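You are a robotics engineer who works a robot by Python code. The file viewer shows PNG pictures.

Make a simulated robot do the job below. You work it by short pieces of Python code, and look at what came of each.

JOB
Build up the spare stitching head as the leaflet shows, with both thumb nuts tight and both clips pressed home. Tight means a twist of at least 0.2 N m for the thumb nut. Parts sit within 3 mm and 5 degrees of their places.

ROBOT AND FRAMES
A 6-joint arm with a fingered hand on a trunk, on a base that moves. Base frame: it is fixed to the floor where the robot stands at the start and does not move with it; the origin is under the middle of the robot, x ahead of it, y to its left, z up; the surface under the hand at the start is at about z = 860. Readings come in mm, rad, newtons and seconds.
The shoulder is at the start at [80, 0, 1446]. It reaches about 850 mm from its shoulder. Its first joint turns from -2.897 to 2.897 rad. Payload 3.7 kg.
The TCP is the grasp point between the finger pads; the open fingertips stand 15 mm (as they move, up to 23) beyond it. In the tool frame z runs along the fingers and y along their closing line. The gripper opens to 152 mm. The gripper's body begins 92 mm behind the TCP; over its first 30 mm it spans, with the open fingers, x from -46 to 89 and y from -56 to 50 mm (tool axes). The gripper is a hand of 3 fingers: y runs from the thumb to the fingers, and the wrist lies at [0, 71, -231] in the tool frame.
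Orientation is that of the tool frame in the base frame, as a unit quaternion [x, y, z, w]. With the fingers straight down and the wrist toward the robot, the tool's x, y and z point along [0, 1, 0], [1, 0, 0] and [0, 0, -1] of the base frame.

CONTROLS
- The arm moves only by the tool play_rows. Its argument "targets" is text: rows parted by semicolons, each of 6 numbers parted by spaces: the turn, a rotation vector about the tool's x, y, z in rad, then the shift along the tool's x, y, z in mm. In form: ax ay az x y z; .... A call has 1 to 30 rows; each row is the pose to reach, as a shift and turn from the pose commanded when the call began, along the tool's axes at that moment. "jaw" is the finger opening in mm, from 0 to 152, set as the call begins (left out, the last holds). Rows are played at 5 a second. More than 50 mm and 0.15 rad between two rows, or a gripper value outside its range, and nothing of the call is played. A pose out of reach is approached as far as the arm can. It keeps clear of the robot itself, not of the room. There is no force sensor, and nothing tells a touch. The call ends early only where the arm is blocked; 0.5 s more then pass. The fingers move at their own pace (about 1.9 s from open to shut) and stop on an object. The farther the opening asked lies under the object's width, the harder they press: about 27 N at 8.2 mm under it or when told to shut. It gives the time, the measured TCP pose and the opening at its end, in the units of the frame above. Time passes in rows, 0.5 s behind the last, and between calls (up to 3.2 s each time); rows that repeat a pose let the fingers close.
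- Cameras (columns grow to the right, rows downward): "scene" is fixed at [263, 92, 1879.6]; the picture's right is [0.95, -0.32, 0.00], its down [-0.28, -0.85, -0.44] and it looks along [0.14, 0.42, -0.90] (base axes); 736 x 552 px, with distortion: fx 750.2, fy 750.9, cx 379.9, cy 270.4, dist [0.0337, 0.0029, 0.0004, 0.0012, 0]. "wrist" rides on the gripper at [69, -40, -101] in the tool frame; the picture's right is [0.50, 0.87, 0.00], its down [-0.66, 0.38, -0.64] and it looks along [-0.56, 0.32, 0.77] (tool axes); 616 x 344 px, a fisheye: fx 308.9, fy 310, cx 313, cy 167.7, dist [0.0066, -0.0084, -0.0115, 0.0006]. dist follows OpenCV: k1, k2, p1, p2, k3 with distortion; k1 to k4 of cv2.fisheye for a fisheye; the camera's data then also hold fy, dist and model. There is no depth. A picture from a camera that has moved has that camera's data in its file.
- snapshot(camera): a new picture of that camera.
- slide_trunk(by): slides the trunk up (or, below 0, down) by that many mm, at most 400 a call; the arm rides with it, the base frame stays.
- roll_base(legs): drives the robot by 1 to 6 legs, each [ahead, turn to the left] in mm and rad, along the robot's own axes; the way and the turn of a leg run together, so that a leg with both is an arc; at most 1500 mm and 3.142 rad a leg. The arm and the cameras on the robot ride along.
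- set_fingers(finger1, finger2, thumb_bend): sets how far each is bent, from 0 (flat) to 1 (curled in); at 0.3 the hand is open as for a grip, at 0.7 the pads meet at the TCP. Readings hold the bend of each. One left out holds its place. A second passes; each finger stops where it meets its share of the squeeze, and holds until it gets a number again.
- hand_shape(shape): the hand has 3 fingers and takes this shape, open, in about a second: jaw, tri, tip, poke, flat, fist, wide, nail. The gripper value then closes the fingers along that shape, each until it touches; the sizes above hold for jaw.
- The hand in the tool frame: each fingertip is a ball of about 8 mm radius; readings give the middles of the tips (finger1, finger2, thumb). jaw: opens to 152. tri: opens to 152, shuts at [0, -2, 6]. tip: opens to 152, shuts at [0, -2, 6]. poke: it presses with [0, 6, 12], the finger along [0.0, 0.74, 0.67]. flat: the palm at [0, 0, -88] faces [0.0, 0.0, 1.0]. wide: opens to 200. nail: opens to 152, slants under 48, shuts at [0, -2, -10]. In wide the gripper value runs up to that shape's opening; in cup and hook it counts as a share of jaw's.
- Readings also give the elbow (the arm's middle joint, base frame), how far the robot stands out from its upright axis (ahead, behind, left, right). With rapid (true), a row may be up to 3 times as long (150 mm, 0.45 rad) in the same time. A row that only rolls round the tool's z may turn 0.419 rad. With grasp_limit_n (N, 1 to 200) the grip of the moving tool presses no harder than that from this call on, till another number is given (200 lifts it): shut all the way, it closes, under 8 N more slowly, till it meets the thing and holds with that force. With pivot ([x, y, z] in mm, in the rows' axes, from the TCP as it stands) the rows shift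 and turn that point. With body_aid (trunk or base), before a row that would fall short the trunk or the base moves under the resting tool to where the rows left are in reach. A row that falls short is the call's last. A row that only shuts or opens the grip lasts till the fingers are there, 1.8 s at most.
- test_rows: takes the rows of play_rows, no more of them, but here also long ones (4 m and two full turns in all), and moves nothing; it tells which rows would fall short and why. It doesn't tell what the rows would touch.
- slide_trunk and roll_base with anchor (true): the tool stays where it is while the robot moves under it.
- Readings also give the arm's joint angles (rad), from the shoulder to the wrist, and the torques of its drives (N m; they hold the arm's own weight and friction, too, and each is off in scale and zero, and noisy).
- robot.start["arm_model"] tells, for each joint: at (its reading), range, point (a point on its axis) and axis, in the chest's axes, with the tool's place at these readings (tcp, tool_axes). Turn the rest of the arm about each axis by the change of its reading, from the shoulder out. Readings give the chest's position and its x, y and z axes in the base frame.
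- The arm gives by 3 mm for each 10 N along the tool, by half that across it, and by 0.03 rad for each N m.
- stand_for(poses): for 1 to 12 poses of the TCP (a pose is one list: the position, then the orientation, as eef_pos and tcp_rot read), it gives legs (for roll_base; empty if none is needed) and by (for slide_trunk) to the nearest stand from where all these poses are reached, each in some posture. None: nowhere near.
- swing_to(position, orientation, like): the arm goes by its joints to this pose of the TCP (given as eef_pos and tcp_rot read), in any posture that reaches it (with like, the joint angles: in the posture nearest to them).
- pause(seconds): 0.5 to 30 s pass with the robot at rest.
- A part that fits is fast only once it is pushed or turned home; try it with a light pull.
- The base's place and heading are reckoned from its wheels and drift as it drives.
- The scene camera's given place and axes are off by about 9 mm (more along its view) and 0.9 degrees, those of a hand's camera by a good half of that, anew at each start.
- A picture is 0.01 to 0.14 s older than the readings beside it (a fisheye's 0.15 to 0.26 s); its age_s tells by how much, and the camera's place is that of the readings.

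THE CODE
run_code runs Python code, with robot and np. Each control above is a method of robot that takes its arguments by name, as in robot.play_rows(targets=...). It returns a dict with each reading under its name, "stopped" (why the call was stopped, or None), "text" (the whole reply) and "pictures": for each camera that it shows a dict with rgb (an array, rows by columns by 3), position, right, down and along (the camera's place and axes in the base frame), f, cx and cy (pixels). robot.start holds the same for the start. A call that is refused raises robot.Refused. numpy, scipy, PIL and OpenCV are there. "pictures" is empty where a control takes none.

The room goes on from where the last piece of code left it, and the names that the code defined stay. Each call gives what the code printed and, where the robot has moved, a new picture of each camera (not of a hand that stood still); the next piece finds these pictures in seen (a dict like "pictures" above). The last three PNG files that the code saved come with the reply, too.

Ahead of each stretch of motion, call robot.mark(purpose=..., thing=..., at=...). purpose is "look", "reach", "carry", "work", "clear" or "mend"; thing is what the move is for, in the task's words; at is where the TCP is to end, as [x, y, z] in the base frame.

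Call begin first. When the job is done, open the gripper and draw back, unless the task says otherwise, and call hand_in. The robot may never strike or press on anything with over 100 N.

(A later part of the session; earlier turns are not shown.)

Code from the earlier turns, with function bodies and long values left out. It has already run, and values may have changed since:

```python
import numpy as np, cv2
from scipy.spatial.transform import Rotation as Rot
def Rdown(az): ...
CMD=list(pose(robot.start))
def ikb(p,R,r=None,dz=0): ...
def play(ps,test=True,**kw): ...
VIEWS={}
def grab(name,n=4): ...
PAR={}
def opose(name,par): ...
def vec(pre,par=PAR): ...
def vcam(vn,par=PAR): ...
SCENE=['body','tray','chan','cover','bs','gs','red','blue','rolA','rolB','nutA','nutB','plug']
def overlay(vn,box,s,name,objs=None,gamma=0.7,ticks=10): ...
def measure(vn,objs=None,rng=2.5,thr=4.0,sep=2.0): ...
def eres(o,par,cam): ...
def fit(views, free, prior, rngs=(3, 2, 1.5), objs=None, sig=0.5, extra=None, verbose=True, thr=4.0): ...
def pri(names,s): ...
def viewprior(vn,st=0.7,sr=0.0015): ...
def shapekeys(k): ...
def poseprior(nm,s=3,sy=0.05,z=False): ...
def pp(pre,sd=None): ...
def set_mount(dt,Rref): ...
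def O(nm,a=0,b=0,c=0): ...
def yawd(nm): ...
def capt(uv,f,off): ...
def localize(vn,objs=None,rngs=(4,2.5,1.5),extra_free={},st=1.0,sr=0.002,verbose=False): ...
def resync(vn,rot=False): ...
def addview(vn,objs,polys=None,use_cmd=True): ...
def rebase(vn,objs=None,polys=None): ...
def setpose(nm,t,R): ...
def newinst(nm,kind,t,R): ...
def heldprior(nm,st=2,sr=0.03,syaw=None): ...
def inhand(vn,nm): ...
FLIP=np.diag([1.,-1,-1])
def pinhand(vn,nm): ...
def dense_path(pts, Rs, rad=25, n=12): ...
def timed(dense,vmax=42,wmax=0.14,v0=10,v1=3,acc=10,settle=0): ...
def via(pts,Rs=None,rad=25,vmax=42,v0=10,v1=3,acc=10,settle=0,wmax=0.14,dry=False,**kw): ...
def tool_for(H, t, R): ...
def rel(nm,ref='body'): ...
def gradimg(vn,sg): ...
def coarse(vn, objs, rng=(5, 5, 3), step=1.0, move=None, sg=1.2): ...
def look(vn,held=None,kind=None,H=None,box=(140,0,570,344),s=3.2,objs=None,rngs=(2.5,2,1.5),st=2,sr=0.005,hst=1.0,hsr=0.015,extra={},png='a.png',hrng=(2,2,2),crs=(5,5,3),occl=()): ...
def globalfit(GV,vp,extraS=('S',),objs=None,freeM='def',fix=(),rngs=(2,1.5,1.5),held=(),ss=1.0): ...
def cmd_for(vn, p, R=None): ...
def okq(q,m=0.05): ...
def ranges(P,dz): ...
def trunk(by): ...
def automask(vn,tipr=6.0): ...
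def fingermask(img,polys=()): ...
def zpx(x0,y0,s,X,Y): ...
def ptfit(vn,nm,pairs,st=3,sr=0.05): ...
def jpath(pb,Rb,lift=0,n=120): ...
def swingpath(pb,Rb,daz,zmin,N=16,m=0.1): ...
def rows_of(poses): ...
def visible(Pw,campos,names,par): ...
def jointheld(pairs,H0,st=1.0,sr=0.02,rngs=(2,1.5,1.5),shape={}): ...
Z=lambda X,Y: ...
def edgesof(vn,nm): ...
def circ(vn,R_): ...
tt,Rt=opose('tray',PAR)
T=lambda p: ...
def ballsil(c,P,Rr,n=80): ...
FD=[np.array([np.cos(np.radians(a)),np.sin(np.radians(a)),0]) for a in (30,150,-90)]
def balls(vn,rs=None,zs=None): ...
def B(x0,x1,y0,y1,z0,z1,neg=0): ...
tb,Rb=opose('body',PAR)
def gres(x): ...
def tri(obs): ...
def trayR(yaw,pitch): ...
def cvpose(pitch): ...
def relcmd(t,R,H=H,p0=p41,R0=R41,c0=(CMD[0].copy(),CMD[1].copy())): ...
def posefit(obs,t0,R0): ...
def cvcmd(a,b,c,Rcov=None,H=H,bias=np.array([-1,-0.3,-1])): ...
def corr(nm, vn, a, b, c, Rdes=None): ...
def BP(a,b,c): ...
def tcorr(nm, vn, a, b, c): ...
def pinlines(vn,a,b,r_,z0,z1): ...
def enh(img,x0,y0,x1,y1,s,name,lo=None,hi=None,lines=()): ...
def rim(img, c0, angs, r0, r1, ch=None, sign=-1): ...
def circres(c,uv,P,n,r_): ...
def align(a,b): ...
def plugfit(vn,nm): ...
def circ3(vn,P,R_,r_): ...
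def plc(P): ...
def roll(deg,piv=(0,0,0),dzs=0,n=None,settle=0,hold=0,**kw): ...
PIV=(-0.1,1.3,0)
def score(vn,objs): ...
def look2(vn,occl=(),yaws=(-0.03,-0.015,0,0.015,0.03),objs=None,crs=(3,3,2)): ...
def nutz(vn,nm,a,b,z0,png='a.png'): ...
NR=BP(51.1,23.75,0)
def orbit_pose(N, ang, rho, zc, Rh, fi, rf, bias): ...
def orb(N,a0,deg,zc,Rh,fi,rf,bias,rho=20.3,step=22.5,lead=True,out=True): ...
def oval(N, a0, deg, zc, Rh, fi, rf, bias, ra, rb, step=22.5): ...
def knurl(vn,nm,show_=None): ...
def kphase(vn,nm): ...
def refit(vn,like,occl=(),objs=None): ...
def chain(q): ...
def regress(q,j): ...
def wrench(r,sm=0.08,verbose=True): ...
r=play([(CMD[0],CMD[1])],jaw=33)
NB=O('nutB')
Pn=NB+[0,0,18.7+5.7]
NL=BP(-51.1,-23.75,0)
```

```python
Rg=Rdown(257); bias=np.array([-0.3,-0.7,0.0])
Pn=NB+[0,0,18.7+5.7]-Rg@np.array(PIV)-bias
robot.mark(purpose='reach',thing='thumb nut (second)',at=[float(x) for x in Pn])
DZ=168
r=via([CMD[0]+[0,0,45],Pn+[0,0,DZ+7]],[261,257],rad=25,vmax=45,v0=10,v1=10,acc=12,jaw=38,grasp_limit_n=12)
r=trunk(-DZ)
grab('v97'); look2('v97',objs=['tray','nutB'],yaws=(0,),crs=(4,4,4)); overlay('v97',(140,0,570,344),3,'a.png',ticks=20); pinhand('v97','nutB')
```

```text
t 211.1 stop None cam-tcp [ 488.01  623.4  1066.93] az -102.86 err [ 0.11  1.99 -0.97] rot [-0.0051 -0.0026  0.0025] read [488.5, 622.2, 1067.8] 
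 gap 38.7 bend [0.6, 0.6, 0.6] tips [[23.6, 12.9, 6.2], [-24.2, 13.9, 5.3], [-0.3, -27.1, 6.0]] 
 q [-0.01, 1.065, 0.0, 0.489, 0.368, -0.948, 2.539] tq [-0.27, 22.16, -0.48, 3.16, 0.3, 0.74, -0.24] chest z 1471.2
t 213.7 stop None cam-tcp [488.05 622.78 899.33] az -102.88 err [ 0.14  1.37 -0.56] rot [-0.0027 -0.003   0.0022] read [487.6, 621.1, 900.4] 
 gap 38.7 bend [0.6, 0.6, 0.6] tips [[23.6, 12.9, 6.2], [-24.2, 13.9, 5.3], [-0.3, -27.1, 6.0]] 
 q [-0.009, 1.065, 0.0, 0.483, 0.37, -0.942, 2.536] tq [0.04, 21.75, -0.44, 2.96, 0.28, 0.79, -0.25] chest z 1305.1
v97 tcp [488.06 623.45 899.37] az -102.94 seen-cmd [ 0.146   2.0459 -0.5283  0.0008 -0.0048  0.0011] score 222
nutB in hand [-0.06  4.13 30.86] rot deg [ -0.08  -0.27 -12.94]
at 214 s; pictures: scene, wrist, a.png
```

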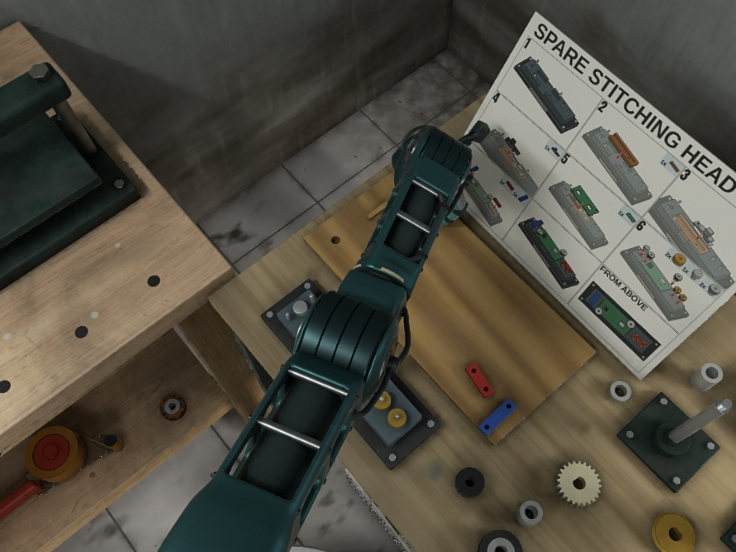

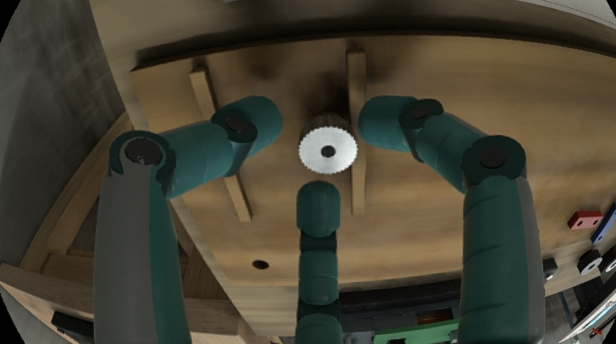

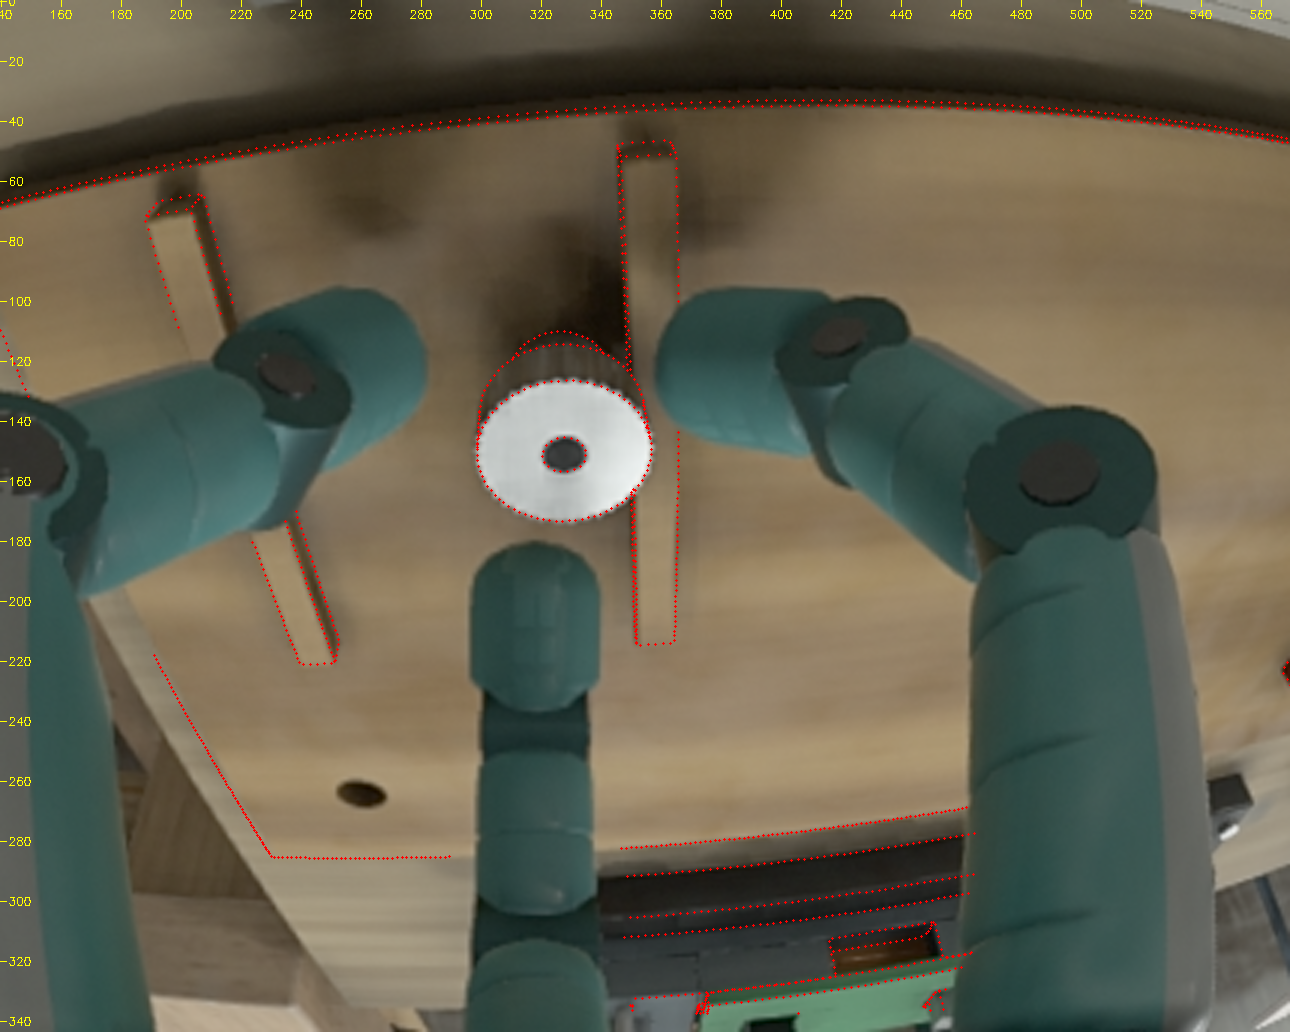

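```python
d=CMD[1]@np.array([0,2.9,6.6]); p1=CMD[0]+d
r=play([(CMD[0]+d*[0.8,0.8,0.55],CMD[1]),(p1,CMD[1])])
r=play([(p1,CMD[1])],jaw=0,grasp_limit_n=12); wrench(r)
grab('v98'); SCENE.remove('nutB'); t0,R0=opose('nutB',PAR)
p,R=CMD; H=look('v98','nut98','nut',(np.array([-0.1,1.1,24.3]),R.T@R0),objs=['tray'],box=(200,60,440,260),s=5,crs=(3,3,2))
```

```text
t 214.4 stop None cam-tcp [487.95 619.03 892.25] az -102.85 err [ 0.69  0.45 -1.05] rot [-0.0018 -0.0039  0.0026] read [488.0, 618.4, 894.3] 
 gap 38.7 bend [0.6, 0.6, 0.6] tips [[23.6, 12.9, 6.2], [-24.2, 13.9, 5.3], [-0.3, -27.1, 6.0]] 
 q [-0.007, 1.047, 0.0, 0.497, 0.372, -0.939, 2.532] tq [-0.1, 21.68, -0.4, 3.08, 0.28, 0.79, -0.25] chest z 1305.1
t 215.8 stop None cam-tcp [487.82 619.26 891.88] az -102.83 err [ 0.57  0.68 -1.41] rot [-0.0023 -0.0036  0.0029] read [487.9, 618.6, 893.8] 
 gap 23.0 bend [0.65, 0.65, 0.64] tips [[15.4, 9.0, 5.5], [-16.3, 8.9, 4.8], [-0.1, -17.7, 5.0]] 
 q [-0.007, 1.047, 0.0, 0.497, 0.374, -0.939, 2.531] tq [-0.21, 22.05, -0.35, 3.25, 0.25, 0.76, -0.19] chest z 1305.1
  F [0.1 0.  0.1] +- [0.7 0.4 1.1] Mz -0.01 +- 0.07 res [ 0.03  0.31 -0.07  0.01  0.04  0.  ]
v98 tcp [487.5  620.16 891.86] az -102.90 seen-cmd [ 0.2481  1.5798 -1.4382 -0.0019 -0.0033  0.0017] coarse [ 0.  2. -1.]
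nut98 in hand [-0.36  0.07 22.73] rot deg [ -0.97  -1.51 -13.  ]
at 216 s; pictures: scene, wrist, a.png
```

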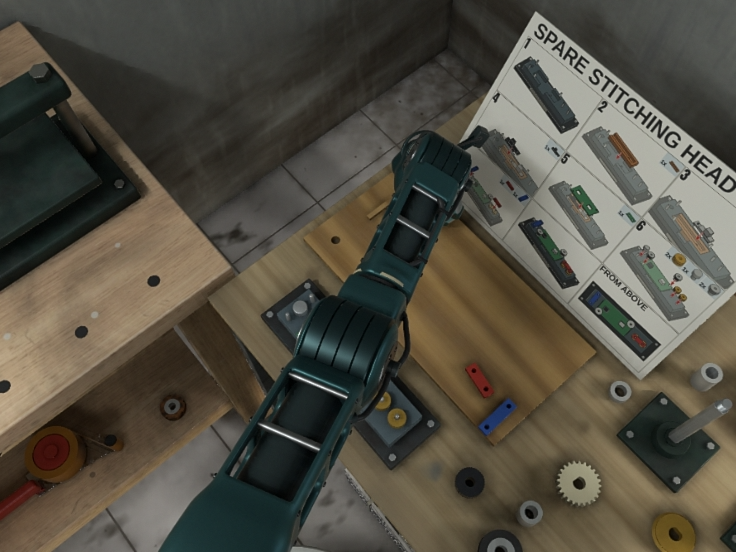

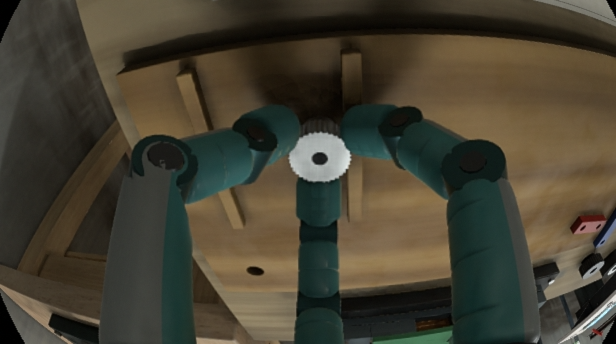

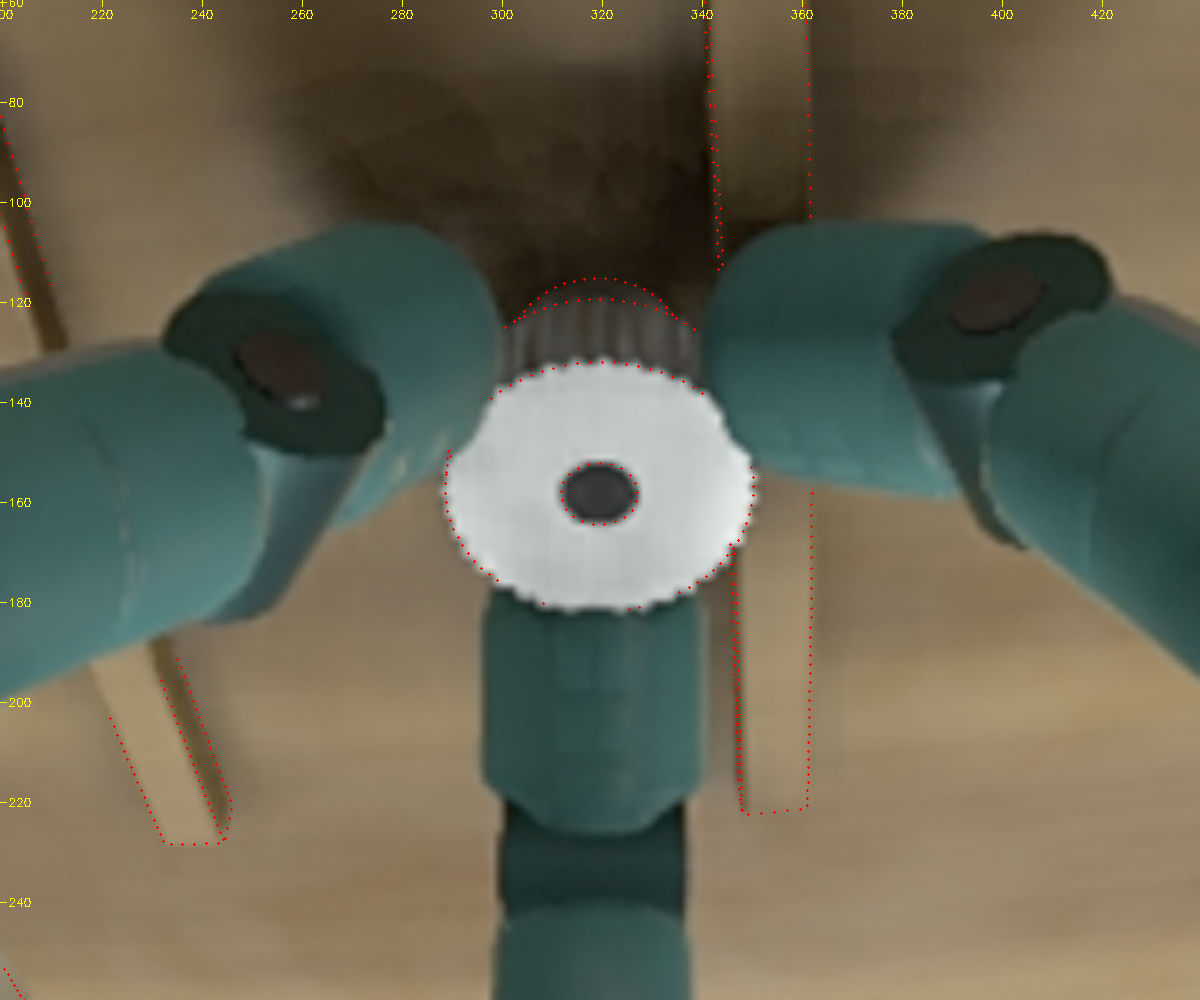

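```python
Rg=Rdown(346); bias=np.array([-0.3,-0.5,-0.3])
Hn=np.array([-0.1,0.9,23.2])
Ph=NL+[0,0,16.3+7]-Rg@Hn-bias
robot.mark(purpose='carry',thing='thumb nut (second)',at=[float(x) for x in NL+[0,0,9.6]-Rg@Hn])
r=trunk(166)
ps=via([Ph+[0,0,30],Ph],[340,346],rad=25,vmax=40,v0=8,v1=3,acc=10,settle=1,dry=True); print(len(ps))
r=play(ps); wrench(r)
grab('v99'); H=look('v99','nut99','nut',(Hn,FLIP.T if False else H[1]),box=(200,60,440,260),s=5); rel('nut99')
```

```text
t 218.4 stop None cam-tcp [ 487.92  619.75 1057.94] az -102.77 err [ 0.66  1.17 -1.36] rot [-0.0025 -0.0042  0.0041] read [488.7, 619.6, 1058.4] 
 gap 23.2 bend [0.65, 0.65, 0.64] tips [[15.4, 9.0, 5.5], [-16.3, 8.9, 4.8], [-0.1, -17.7, 5.0]] 
 q [-0.007, 1.052, 0.0, 0.485, 0.375, -0.932, 2.527] tq [-0.32, 22.64, -0.46, 3.7, 0.2, 0.64, -0.13] chest z 1472.2
17
t 221.9 stop None cam-tcp [265.36 478.81 944.35] az -13.77 err [ 2.46 -0.23  0.89] rot [-0.0047 -0.004   0.0041] read [264.1, 478.1, 943.4] 
 gap 23.0 bend [0.65, 0.65, 0.64] tips [[15.4, 9.0, 5.5], [-16.3, 8.9, 4.8], [-0.1, -17.7, 5.0]] 
 q [-0.122, 0.37, 0.0, 1.363, 0.695, -1.92, 1.405] tq [-0.68, 14.06, -0.36, 2.59, 0.46, 0.04, -0.16] chest z 1472.3
  F [-0.4  0.   0.2] +- [0.5 0.5 1.1] Mz 0.03 +- 0.06 res [-0.44  0.46 -0.19 -0.01 -0.11  0.03]
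v99 tcp [263.27 478.55 942.91] az -14.34 seen-cmd [ 0.3677 -0.4942 -0.5576 -0.0003 -0.0011 -0.0059] coarse [0. 0. 0.]
nut99 in hand [-0.64  0.26 23.08] rot deg [ -0.57  -0.84 -13.  ]
nut99 in body [-50.78 -23.95  23.16] deg [ -1.4   -0.47 155.64]
at 222 s; pictures: scene, wrist, a.png
```

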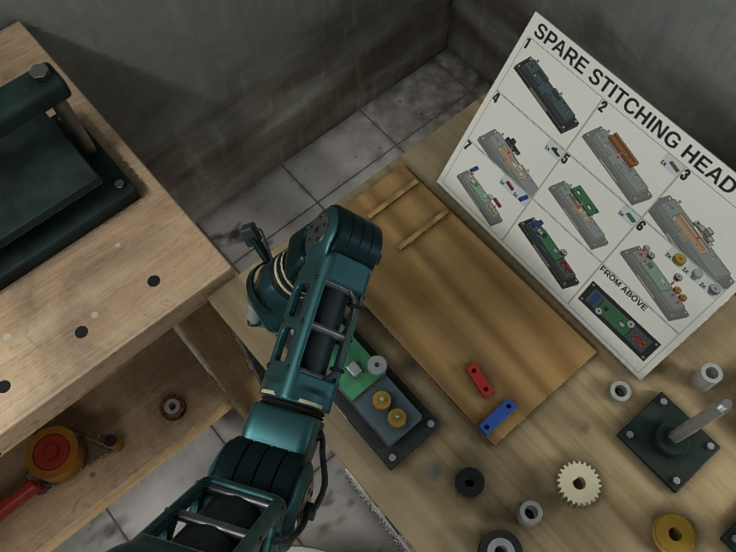

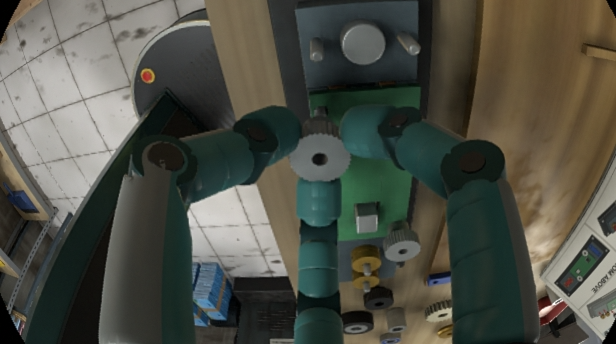

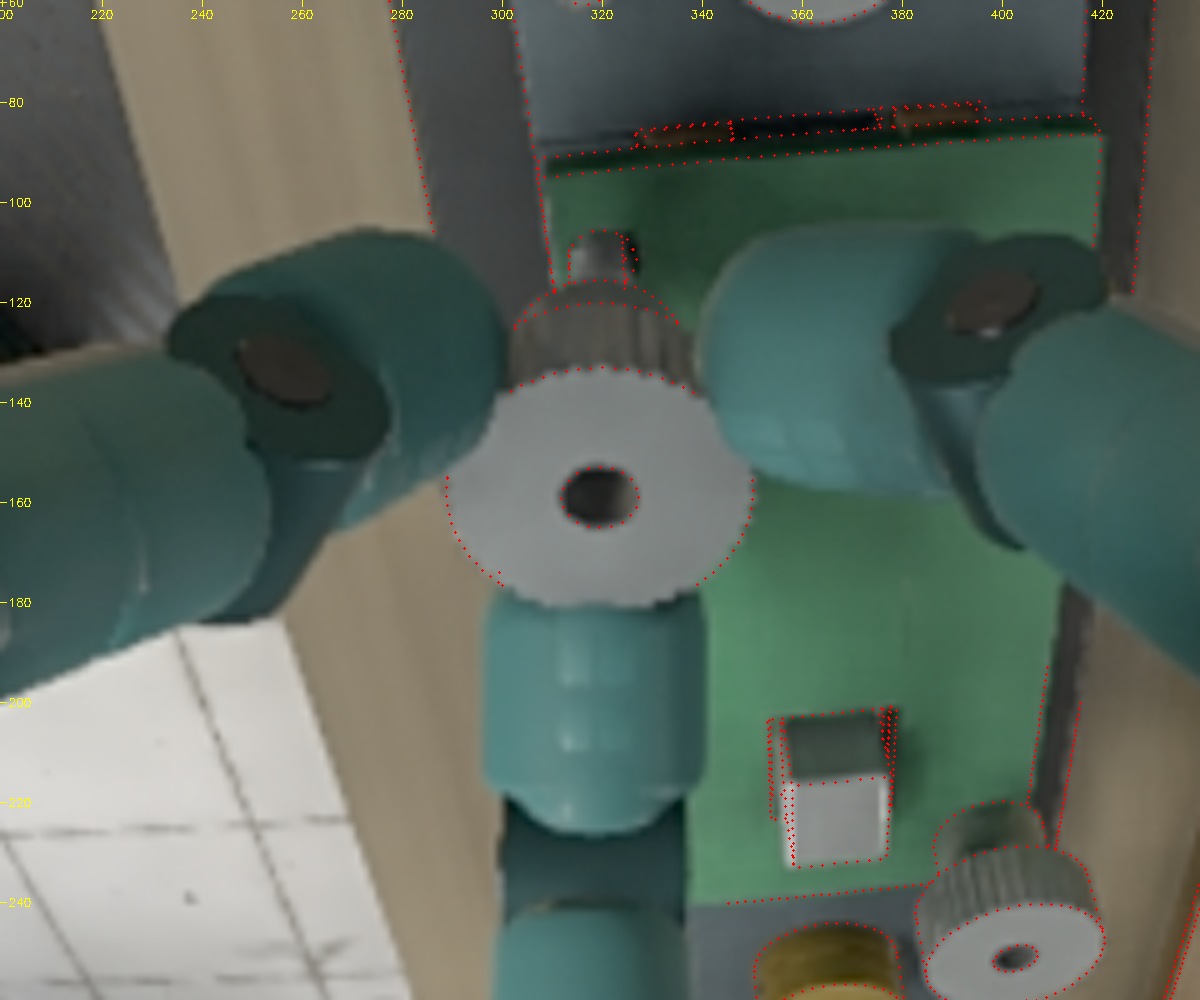

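```python
p1,R1=tcorr('nut99','v99',-51.1,-23.75,17.5)
r=play([(CMD[0]+(p1-CMD[0])*[1,1,0.6],R1),(p1,R1),(p1,R1)]); wrench(r)
grab('v100'); H=look('v100','nut100','nut',H,box=(240,70,400,200),s=7); rel('nut100')
```

```text
t 222.6 stop None cam-tcp [263.5  480.17 938.27] az -13.80 err [0.54 0.75 0.47] rot [-0.004  -0.0027  0.0035] read [264.3, 477.8, 938.2] 
 gap 23.0 bend [0.65, 0.65, 0.64] tips [[15.4, 9.0, 5.5], [-16.3, 8.9, 4.8], [-0.1, -17.7, 5.0]] 
 q [-0.124, 0.37, 0.0, 1.34, 0.689, -1.902, 1.393] tq [-0.12, 13.88, -0.42, 2.57, 0.48, 0.12, -0.23] chest z 1472.2
  F [ 0.1 -0.1 -0. ] +- [0.5 0.5 1.1] Mz 0.05 +- 0.06 res [ 0.12  0.26 -0.22  0.01 -0.03 -0.04]
v100 tcp [262.89 478.93 937.72] az -13.96 seen-cmd [-0.0707 -0.4979 -0.0817 -0.0018 -0.0004  0.0007] coarse [0. 0. 0.]
nut100 in hand [-0.51  0.13 23.05] rot deg [ -0.29  -0.59 -13.  ]
nut100 in body [-51.43 -24.21  18.01] deg [ -1.05  -0.12 156.02]
at 223 s; pictures: scene, wrist, a.png
```

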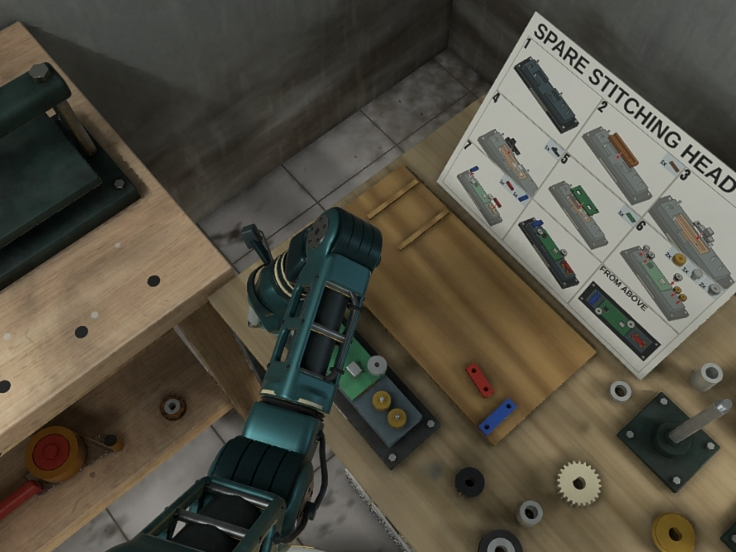

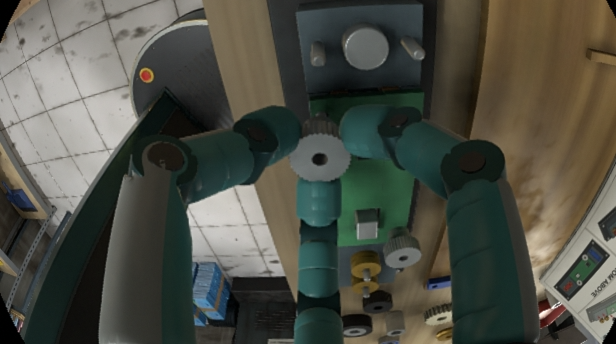

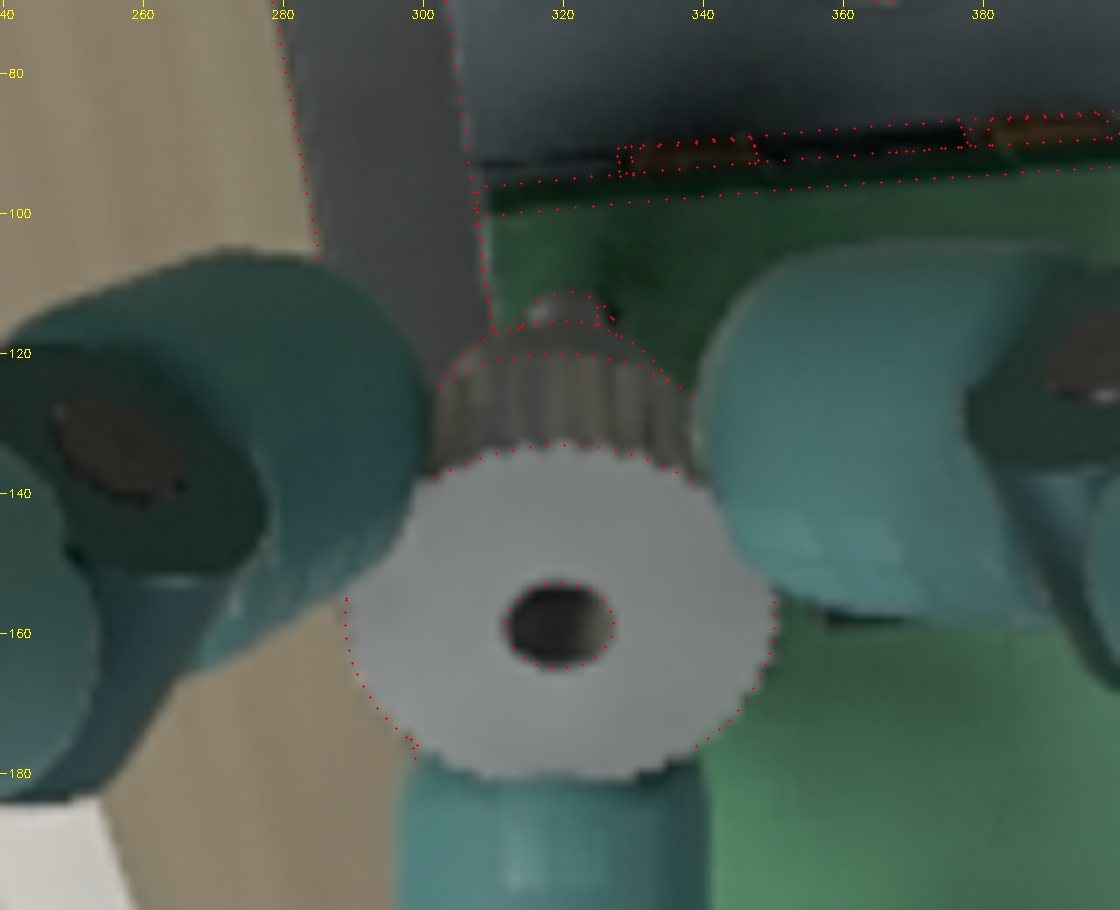

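```python
p1,R1=tcorr('nut100','v100',-51.1,-23.75,14.0)
r=play([(CMD[0]+(p1-CMD[0])*[1.2,1.2,0.2],R1),(CMD[0]+(p1-CMD[0])*[1,1,0.6],R1),(p1,R1),(p1,R1)]); wrench(r)
grab('v101'); H=look('v101','nut101','nut',H,box=(240,70,400,200),s=7); rel('nut101')
```

```text
t 223.5 stop None cam-tcp [265.18 479.31 932.95] az -13.90 err [ 1.67  0.01 -0.85] rot [-0.0052 -0.0019  0.0018] read [263.8, 479.1, 933.5] 
 gap 23.0 bend [0.65, 0.65, 0.64] tips [[15.4, 9.0, 5.5], [-16.3, 8.9, 4.8], [-0.1, -17.7, 5.0]] 
 q [-0.122, 0.372, 0.0, 1.323, 0.686, -1.89, 1.381] tq [-0.41, 13.53, -0.36, 2.62, 0.59, 0.24, -0.27] chest z 1472.2
  F [ 0.3  0.7 -0.8] +- [0.5 0.5 1.1] Mz 0.03 +- 0.06 res [-0.17 -0.11 -0.16  0.12  0.1  -0.08]
v101 tcp [263.14 478.84 933.96] az -13.93 seen-cmd [-0.3778 -0.461   0.1637 -0.0021 -0.0005  0.0013] coarse [-1.  0.  1.]
nut101 in hand [-0.44  0.22 22.71] rot deg [ -0.85  -0.87 -13.  ]
nut101 in body [-51.26 -23.9   14.58] deg [ -1.69  -0.74 156.05]
at 224 s; pictures: scene, wrist, a.png
```

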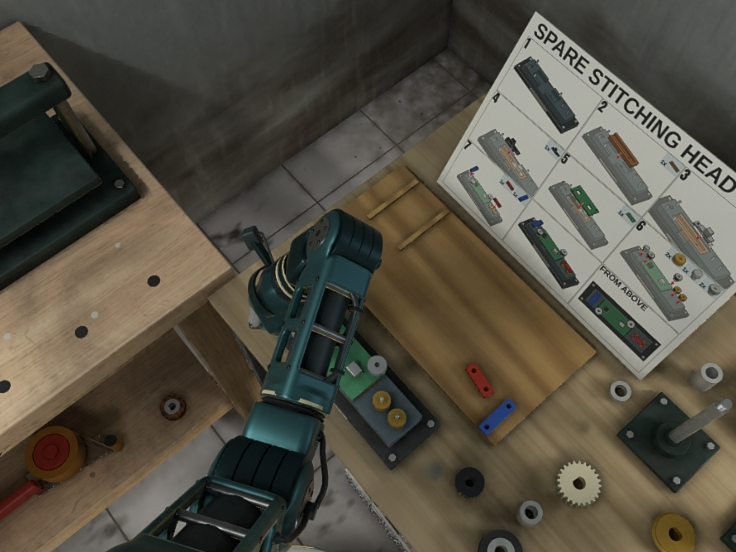

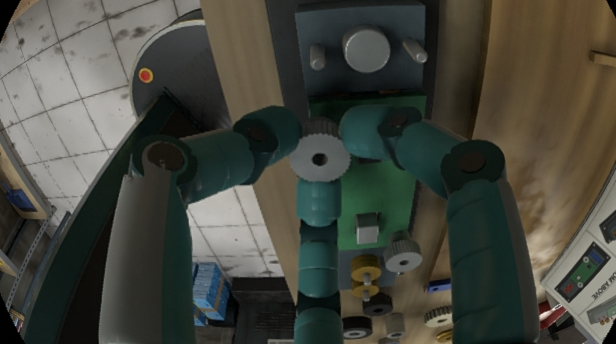

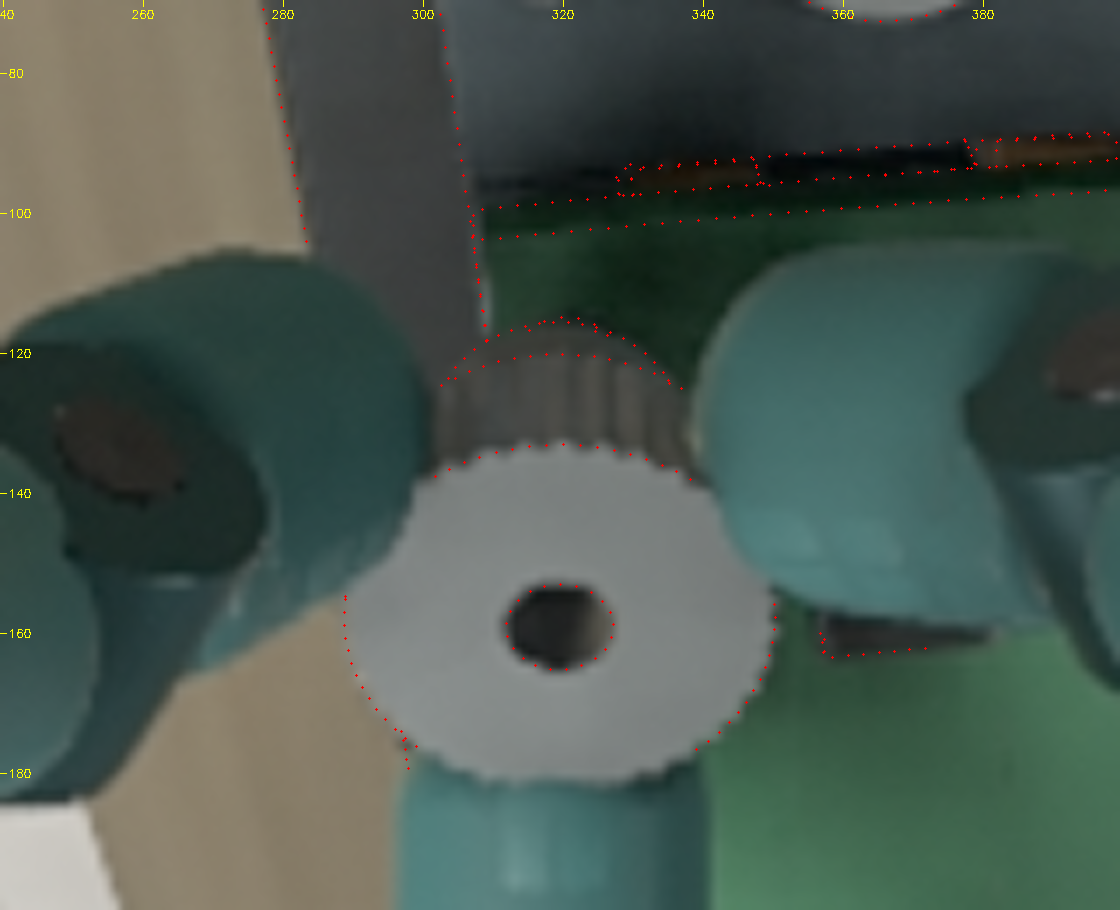

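```python
p1,R1=tcorr('nut101','v101',-51.1,-23.75,8.7)
r=play([(CMD[0]+(p1-CMD[0])*[1,1,0.5],R1),(CMD[0]+(p1-CMD[0])*[1,1,0.85],R1),(p1,R1)]); w=wrench(r)
assert -12<w[2]<2
robot.mark(purpose='work',thing='thumb nut (second)',at=[float(x) for x in CMD[0]])
print(ranges(CMD[0],0))
r=roll(89,piv=(-0.4,0.3,0),dzs=0.3,settle=1); wrench(r)
grab('v102'); nutz('v102','n102',-51.1,-23.75,9.4); kphase('v102','n102')
```

```text
t 224.2 stop None cam-tcp [265.81 478.86 929.61] az -13.88 err [ 2.1  -0.36  1.7 ] rot [-0.0038 -0.001   0.0021] read [263.6, 478.4, 929.1] 
 gap 23.1 bend [0.65, 0.65, 0.64] tips [[16.7, 9.5, 4.8], [-15.9, 9.2, 6.3], [-0.1, -17.7, 5.0]] 
 q [-0.12, 0.372, 0.0, 1.306, 0.682, -1.878, 1.367] tq [-0.49, 13.36, -0.49, 1.77, 0.45, 0.3, -0.31] chest z 1472.7
  F [ 0.6  0.8 -3.1] +- [0.5 0.5 1.1] Mz 0.05 +- 0.06 res [-0.25 -0.27 -1.   -0.03  0.17 -0.12]
[(136, 237), (254, 356)]
t 225.9 stop None cam-tcp [265.45 479.82 928.54] az -102.84 err [1.08 0.86 0.92] rot [0.0052 0.0021 0.0029] read [264.1, 478.4, 928.6] 
 gap 23.7 bend [0.65, 0.65, 0.64] tips [[16.7, 9.5, 4.8], [-15.9, 9.2, 6.3], [-0.1, -17.7, 5.0]] 
 q [-0.239, 0.099, 0.0, 1.691, 0.18, -1.11, 2.869] tq [-0.75, 8.94, -0.44, 2.56, 0.12, 0.89, -0.18] chest z 1472.6
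  F [ 1.4  0.8 -4.2] +- [0.7 0.5 1.5] Mz -0.02 +- 0.06 res [-0.51 -1.41 -0.84 -0.02  0.09  0.01]
v102 tcp [264.32 478.34 928.4 ] az -102.99 seen-cmd [-0.0437 -0.6179  0.7881  0.007   0.0048  0.0001] score 673
n102 in body [-51.05 -23.75   8.99] deg [0. 0. 0.]
  in hand [-0.64  0.48 22.75]
v102 knurl phase 8.74 amp 3249 by sector [(7.7, 576), (7.9, 325), (9.4, 422), (9.6, 519), (9.5, 332), (9.2, 376), (8.9, 260), (8.7, 336), (8.0, 483)]
at 226 s; pictures: scene, wrist, a.png
```

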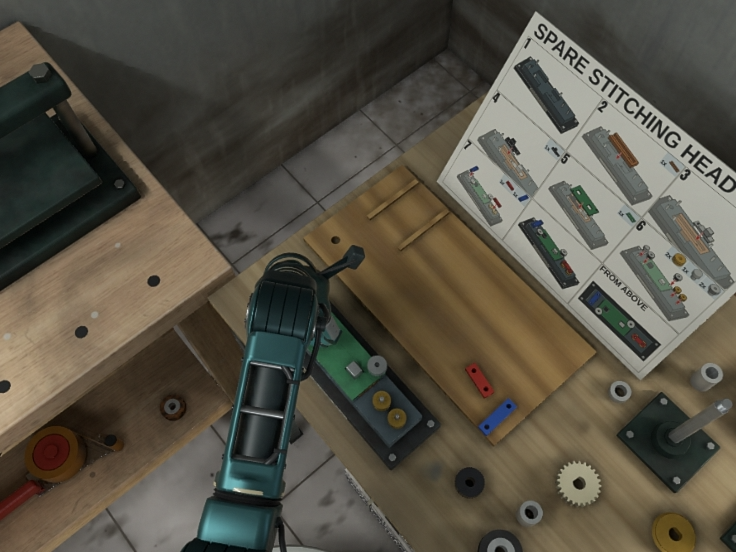

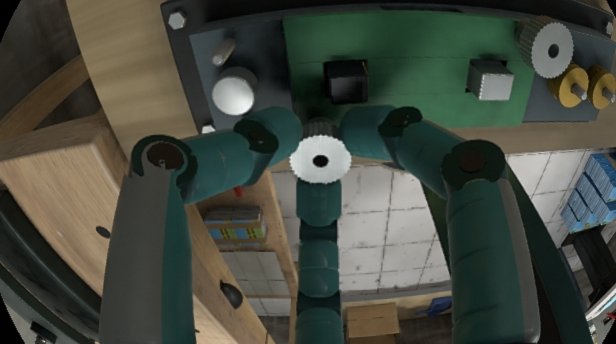

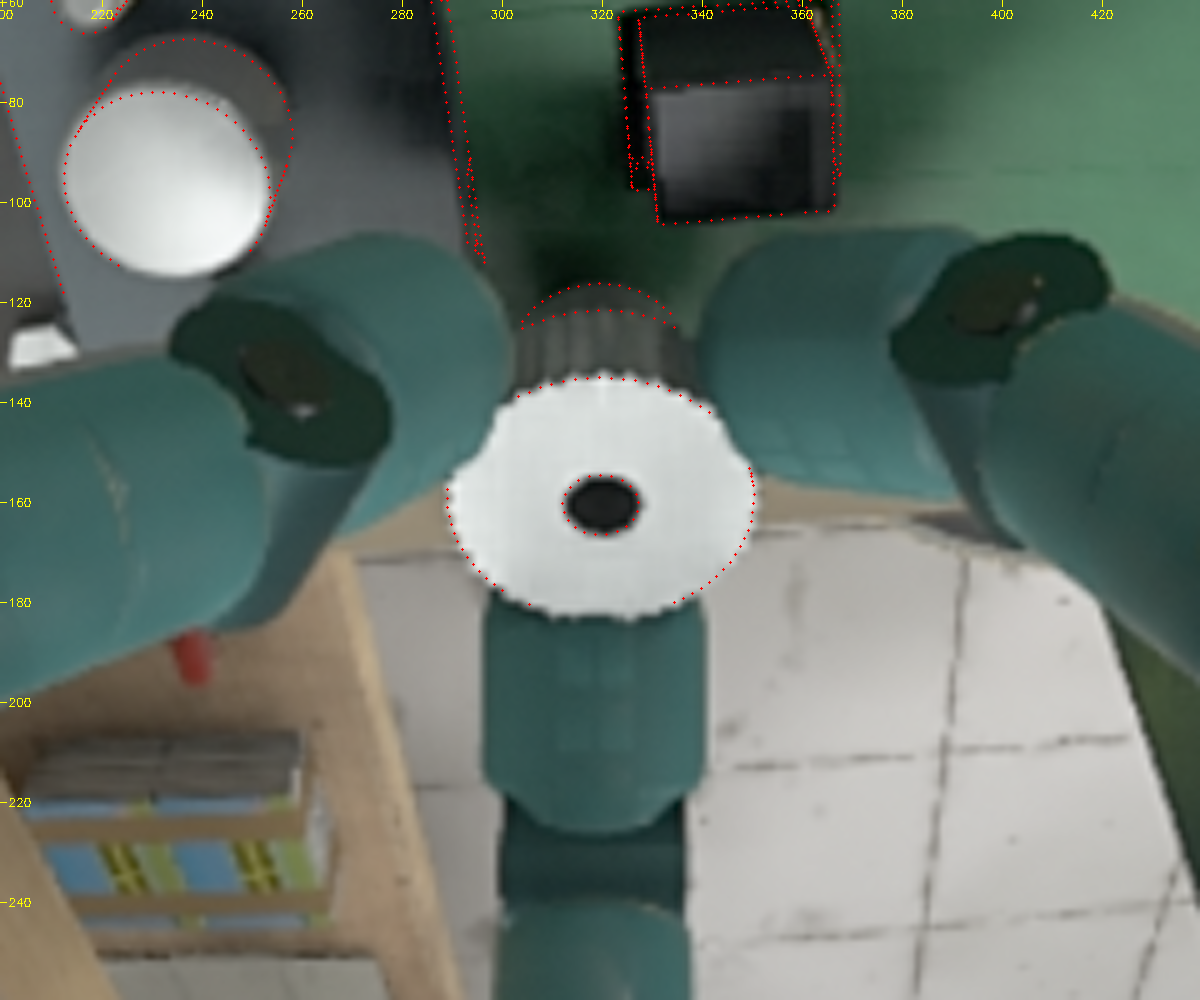

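```python
for i in range(85,92):
    v=VIEWS['v%d'%i]; print(i,v['r']['fingertips'],v['r']['bend'],'cmd z body %.1f'%(v['cmd'][0][2]-tb[2]-5.7), (Rb.T@(v['cmd'][0]+v['cmd'][1]@(FD[2]*65.3+[0,0,5.7])-NR)).round(1), vec('#v%d'%i).round(2)[:3])
print(bias, FD)
for az in (315,320,325):
    ps=oval(NL,0,360,27,Rdown(az),2,63,np.array([-0.3,-0.5,-0.3]),12,15.5)
    ok=all(okq(ikb(p,R)) for p,R in ps)
    d1=min(np.linalg.norm((p+R@(FD[i]*65.3)-NR)[:2]) for p,R in ps for i in (0,1)); d2=min(np.linalg.norm((p+R@(FD[i]*65.3)-BP(88.1,0,0))[:2]) for p,R in ps for i in (0,1))
    print(az,ok,d1.round(1),d2.round(1),np.round(ikb(*ps[0]),2))
```

```text
85 [[54.4, 30.6, 5.9], [-54.3, 31.4, 5.6], [-0.4, -62.2, 6.4]] [0.42, 0.42, 0.43] cmd z body 34.3 [-27.2  -7.7  34.3] [ 0.31 -0.35  1.62]
86 [[54.4, 30.6, 5.9], [-54.3, 31.4, 5.6], [0.1, -63.1, 6.0]] [0.42, 0.42, 0.42] cmd z body 27.9 [-20.7  -6.3  27.9] [-1.05 -1.07  0.01]
87 [[54.4, 30.6, 5.9], [-54.3, 31.4, 5.6], [0.1, -66.7, 6.6]] [0.42, 0.42, 0.41] cmd z body 27.5 [-16.4  -4.5  27.5] [-1.27 -0.38  0.14]
88 [[54.4, 30.6, 5.9], [-54.3, 31.4, 5.6], [0.6, -68.7, 4.7]] [0.42, 0.42, 0.4] cmd z body 27.9 [-11.9  -3.1  27.9] [-2.68  0.1  -0.24]
89 [[54.4, 30.6, 5.9], [-54.3, 31.4, 5.6], [-0.5, -70.1, 5.3]] [0.42, 0.42, 0.4] cmd z body 26.9 [-11.4  -3.   26.9] [-3.21 -1.23 -0.34]
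90 [[54.4, 30.6, 5.9], [-54.3, 31.4, 5.6], [0.4, -53.1, 6.0]] [0.42, 0.42, 0.43] cmd z body 26.5 [-11.4  -3.   26.5] [ 2.02  1.13 -2.02]
91 [[54.4, 30.6, 5.9], [-54.3, 31.4, 5.6], [-0.2, -63.0, 5.7]] [0.42, 0.42, 0.4] cmd z body 44.5 [ 10.2 -11.1  44.5] [ 1.4  -1.61  0.31]
[-0.3 -0.5 -0.3] [array([0.8660254, 0.5      , 0.       ]), array([-0.8660254,  0.5      ,  0.       ]), array([ 0., -1.,  0.])]
315 True 38.4 35.0 [ 0.03  0.23  1.52  0.7  -1.68  1.72]
320 True 39.0 27.1 [ 0.03  0.27  1.47  0.71 -1.73  1.65]
325 True 29.3 20.9 [ 0.02  0.3   1.42  0.71 -1.77  1.57]
at 226 s; pictures: none, as the robot has not moved
```

```python
for i in range(84,92): print(i,VIEWS['v%d'%i]['r']['time_s'], round(O('n%d'%i)[2]-tb[2],2))
Ro=Rdown(316); bias=np.array([-0.3,-0.5,0.0])
def thumbpose(rho,az,zc,rf):
    Rh=Rdown(az); return orbit_pose(NL,az+180,rho,zc,Rh,2,rf,bias)
# hand-over from the three-finger grip to the thumb alone
tr=[(CMD[0]+[0,0,1],CMD[1])]
for f,zc,rf,rho in [(0.08,30,24,26.3),(0.22,33,31,27),(0.36,34,38,27),(0.50,34,45,27),(0.64,34,52,27),(0.78,33,58,27),(0.9,31,62,27),(1,28.5,63,25.5),(1,27.4,63,19)]:
    tr.append(thumbpose(rho,257+59*f,zc,rf))
for a,b in zip([CMD]+tr[:-1],tr): print((b[0]-a[0]).round(1),round(Rot.from_matrix(a[1].T@b[1]).magnitude(),3),okq(ikb(*b)))
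```

```text
84 175.7 8.71
85 177.4 8.31
86 181.4 8.36
87 185.3 7.93
88 189.2 6.94
89 195.7 5.4
90 199.2 3.8
91 200.9 4.87
[0. 0. 1.] 0.0 True
[-0.6 -0.2  3.8] 0.082 True
[-0.  -6.3  3. ] 0.144 True
[ 1.9 -6.9  1. ] 0.144 True
[ 3.9 -6.3  0. ] 0.144 True
[ 5.7 -5.3  0. ] 0.144 True
[ 6.7 -3.1 -1. ] 0.144 True
[ 5.9 -0.6 -2. ] 0.124 True
[ 4.6  0.9 -2.5] 0.103 True
[ 4.7 -4.5 -1.1] 0.0 True
at 226 s; pictures: none, as the robot has not moved
```

```python
orb=oval(NL,0,360,27.4,Ro,2,63,bias,12,15.5,step=24)
robot.mark(purpose='work',thing='thumb nut (second), spin it down',at=[float(x) for x in orb[-1][0]])
r=play(tr+orb,jaw=108,grasp_limit_n=12); wrench(r)
grab('v103'); nutz('v103','n103',-51.1,-23.75,8.3,png=None); overlay('v103',(60,0,400,200),3.6,'a.png',ticks=20)
```

```text
t 231.6 stop None cam-tcp [300.04 442.48 930.01] az -43.54 err [-2.05  0.77  0.25] rot [-0.0045 -0.0017  0.008 ] read [300.0, 441.0, 930.4] 
 gap 110.5 bend [0.42, 0.42, 0.4] tips [[53.2, 31.6, 5.7], [-53.4, 31.1, 6.2], [0.1, -67.9, 5.6]] 
 q [0.023, 0.236, 0.0, 1.517, 0.702, -1.695, 1.707] tq [2.13, 13.02, -0.36, 3.6, -0.31, 0.93, -0.28] chest z 1471.9
  F [ 2.4 -3.8  0.7] +- [0.5 0.5 1.2] Mz -0.21 +- 0.06 res [ 2.37  1.17  0.64 -0.8   0.6  -0.09]
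v103 tcp [299.32 439.9  929.08] az -43.64 seen-cmd [-2.7712 -1.8076 -0.6865 -0.0022  0.002   0.0063] score 612
n103 in body [-51.02 -23.72   8.45] deg [0. 0. 0.]
  in hand [  3.06 -52.32  23.95]
at 232 s; pictures: scene, wrist, a.png
```

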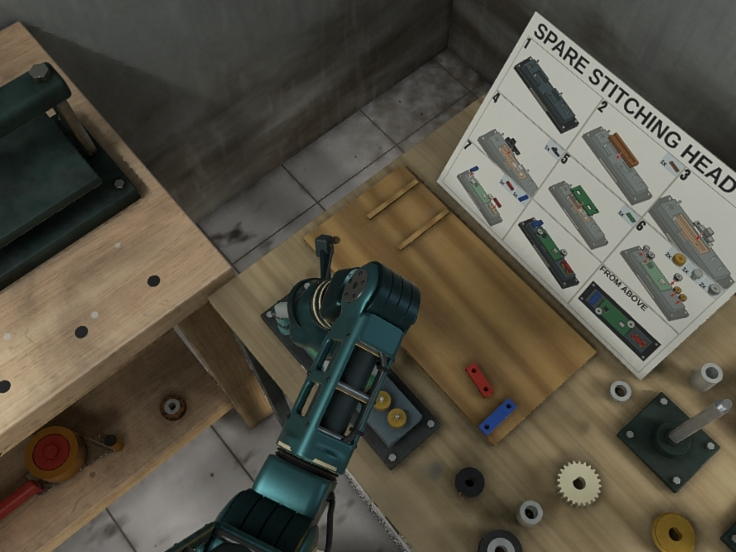

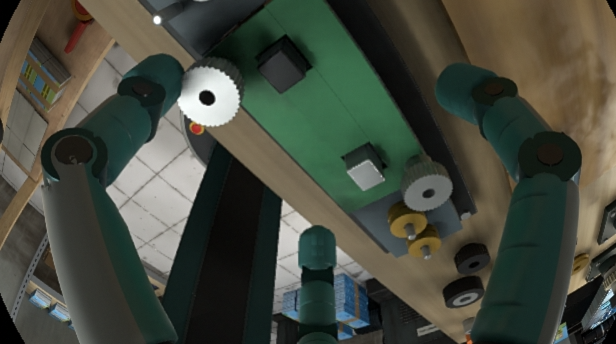

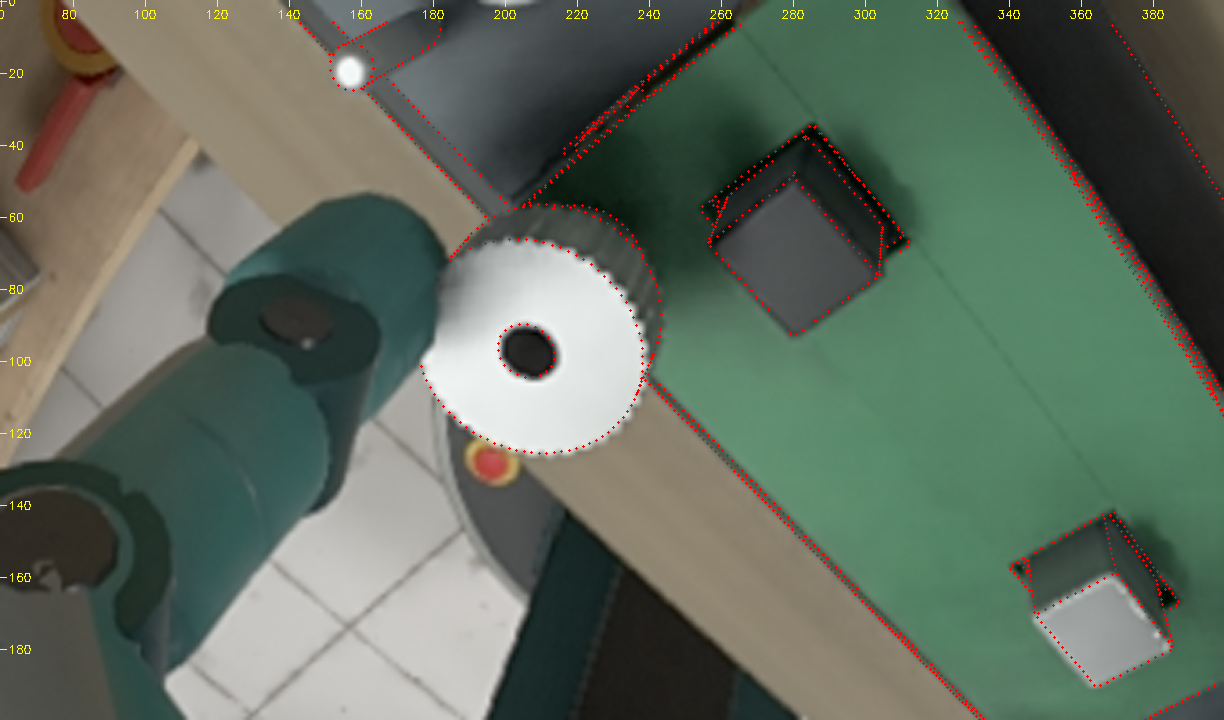

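```python
orb=oval(NL,0,720,27.2,Ro,2,63,bias,12,15.5,step=24)[1:]
r=play(orb); wrench(r)
grab('v104'); nutz('v104','n104',-51.1,-23.75,6.8,png=None); overlay('v104',(60,0,400,200),3.6,'a.png',ticks=20)
```

```text
t 238.1 stop None cam-tcp [300.35 442.67 928.83] az -43.60 err [-1.74  0.96 -0.73] rot [-0.0047 -0.0016  0.0069] read [299.9, 441.9, 928.6] 
 gap 110.5 bend [0.42, 0.42, 0.4] tips [[53.2, 31.6, 5.7], [-53.4, 31.1, 6.2], [0.1, -67.9, 5.6]] 
 q [0.023, 0.236, 0.0, 1.513, 0.702, -1.691, 1.705] tq [3.26, 13.48, -0.44, 2.83, -0.35, 0.92, -0.41] chest z 1472.0
  F [ 2.8 -4.4  0.3] +- [0.5 0.5 1.2] Mz -0.10 +- 0.06 res [ 3.5   1.63 -0.13 -0.84  0.59 -0.22]
v104 tcp [299.12 441.14 928.68] az -43.73 seen-cmd [-2.9735 -0.568  -0.8844 -0.0005  0.002   0.0048] score 641
n104 in body [-51.02 -23.72   6.77] deg [0. 0. 0.]
  in hand [  2.19 -51.3   25.3 ]
at 238 s; pictures: scene, wrist, a.png
```

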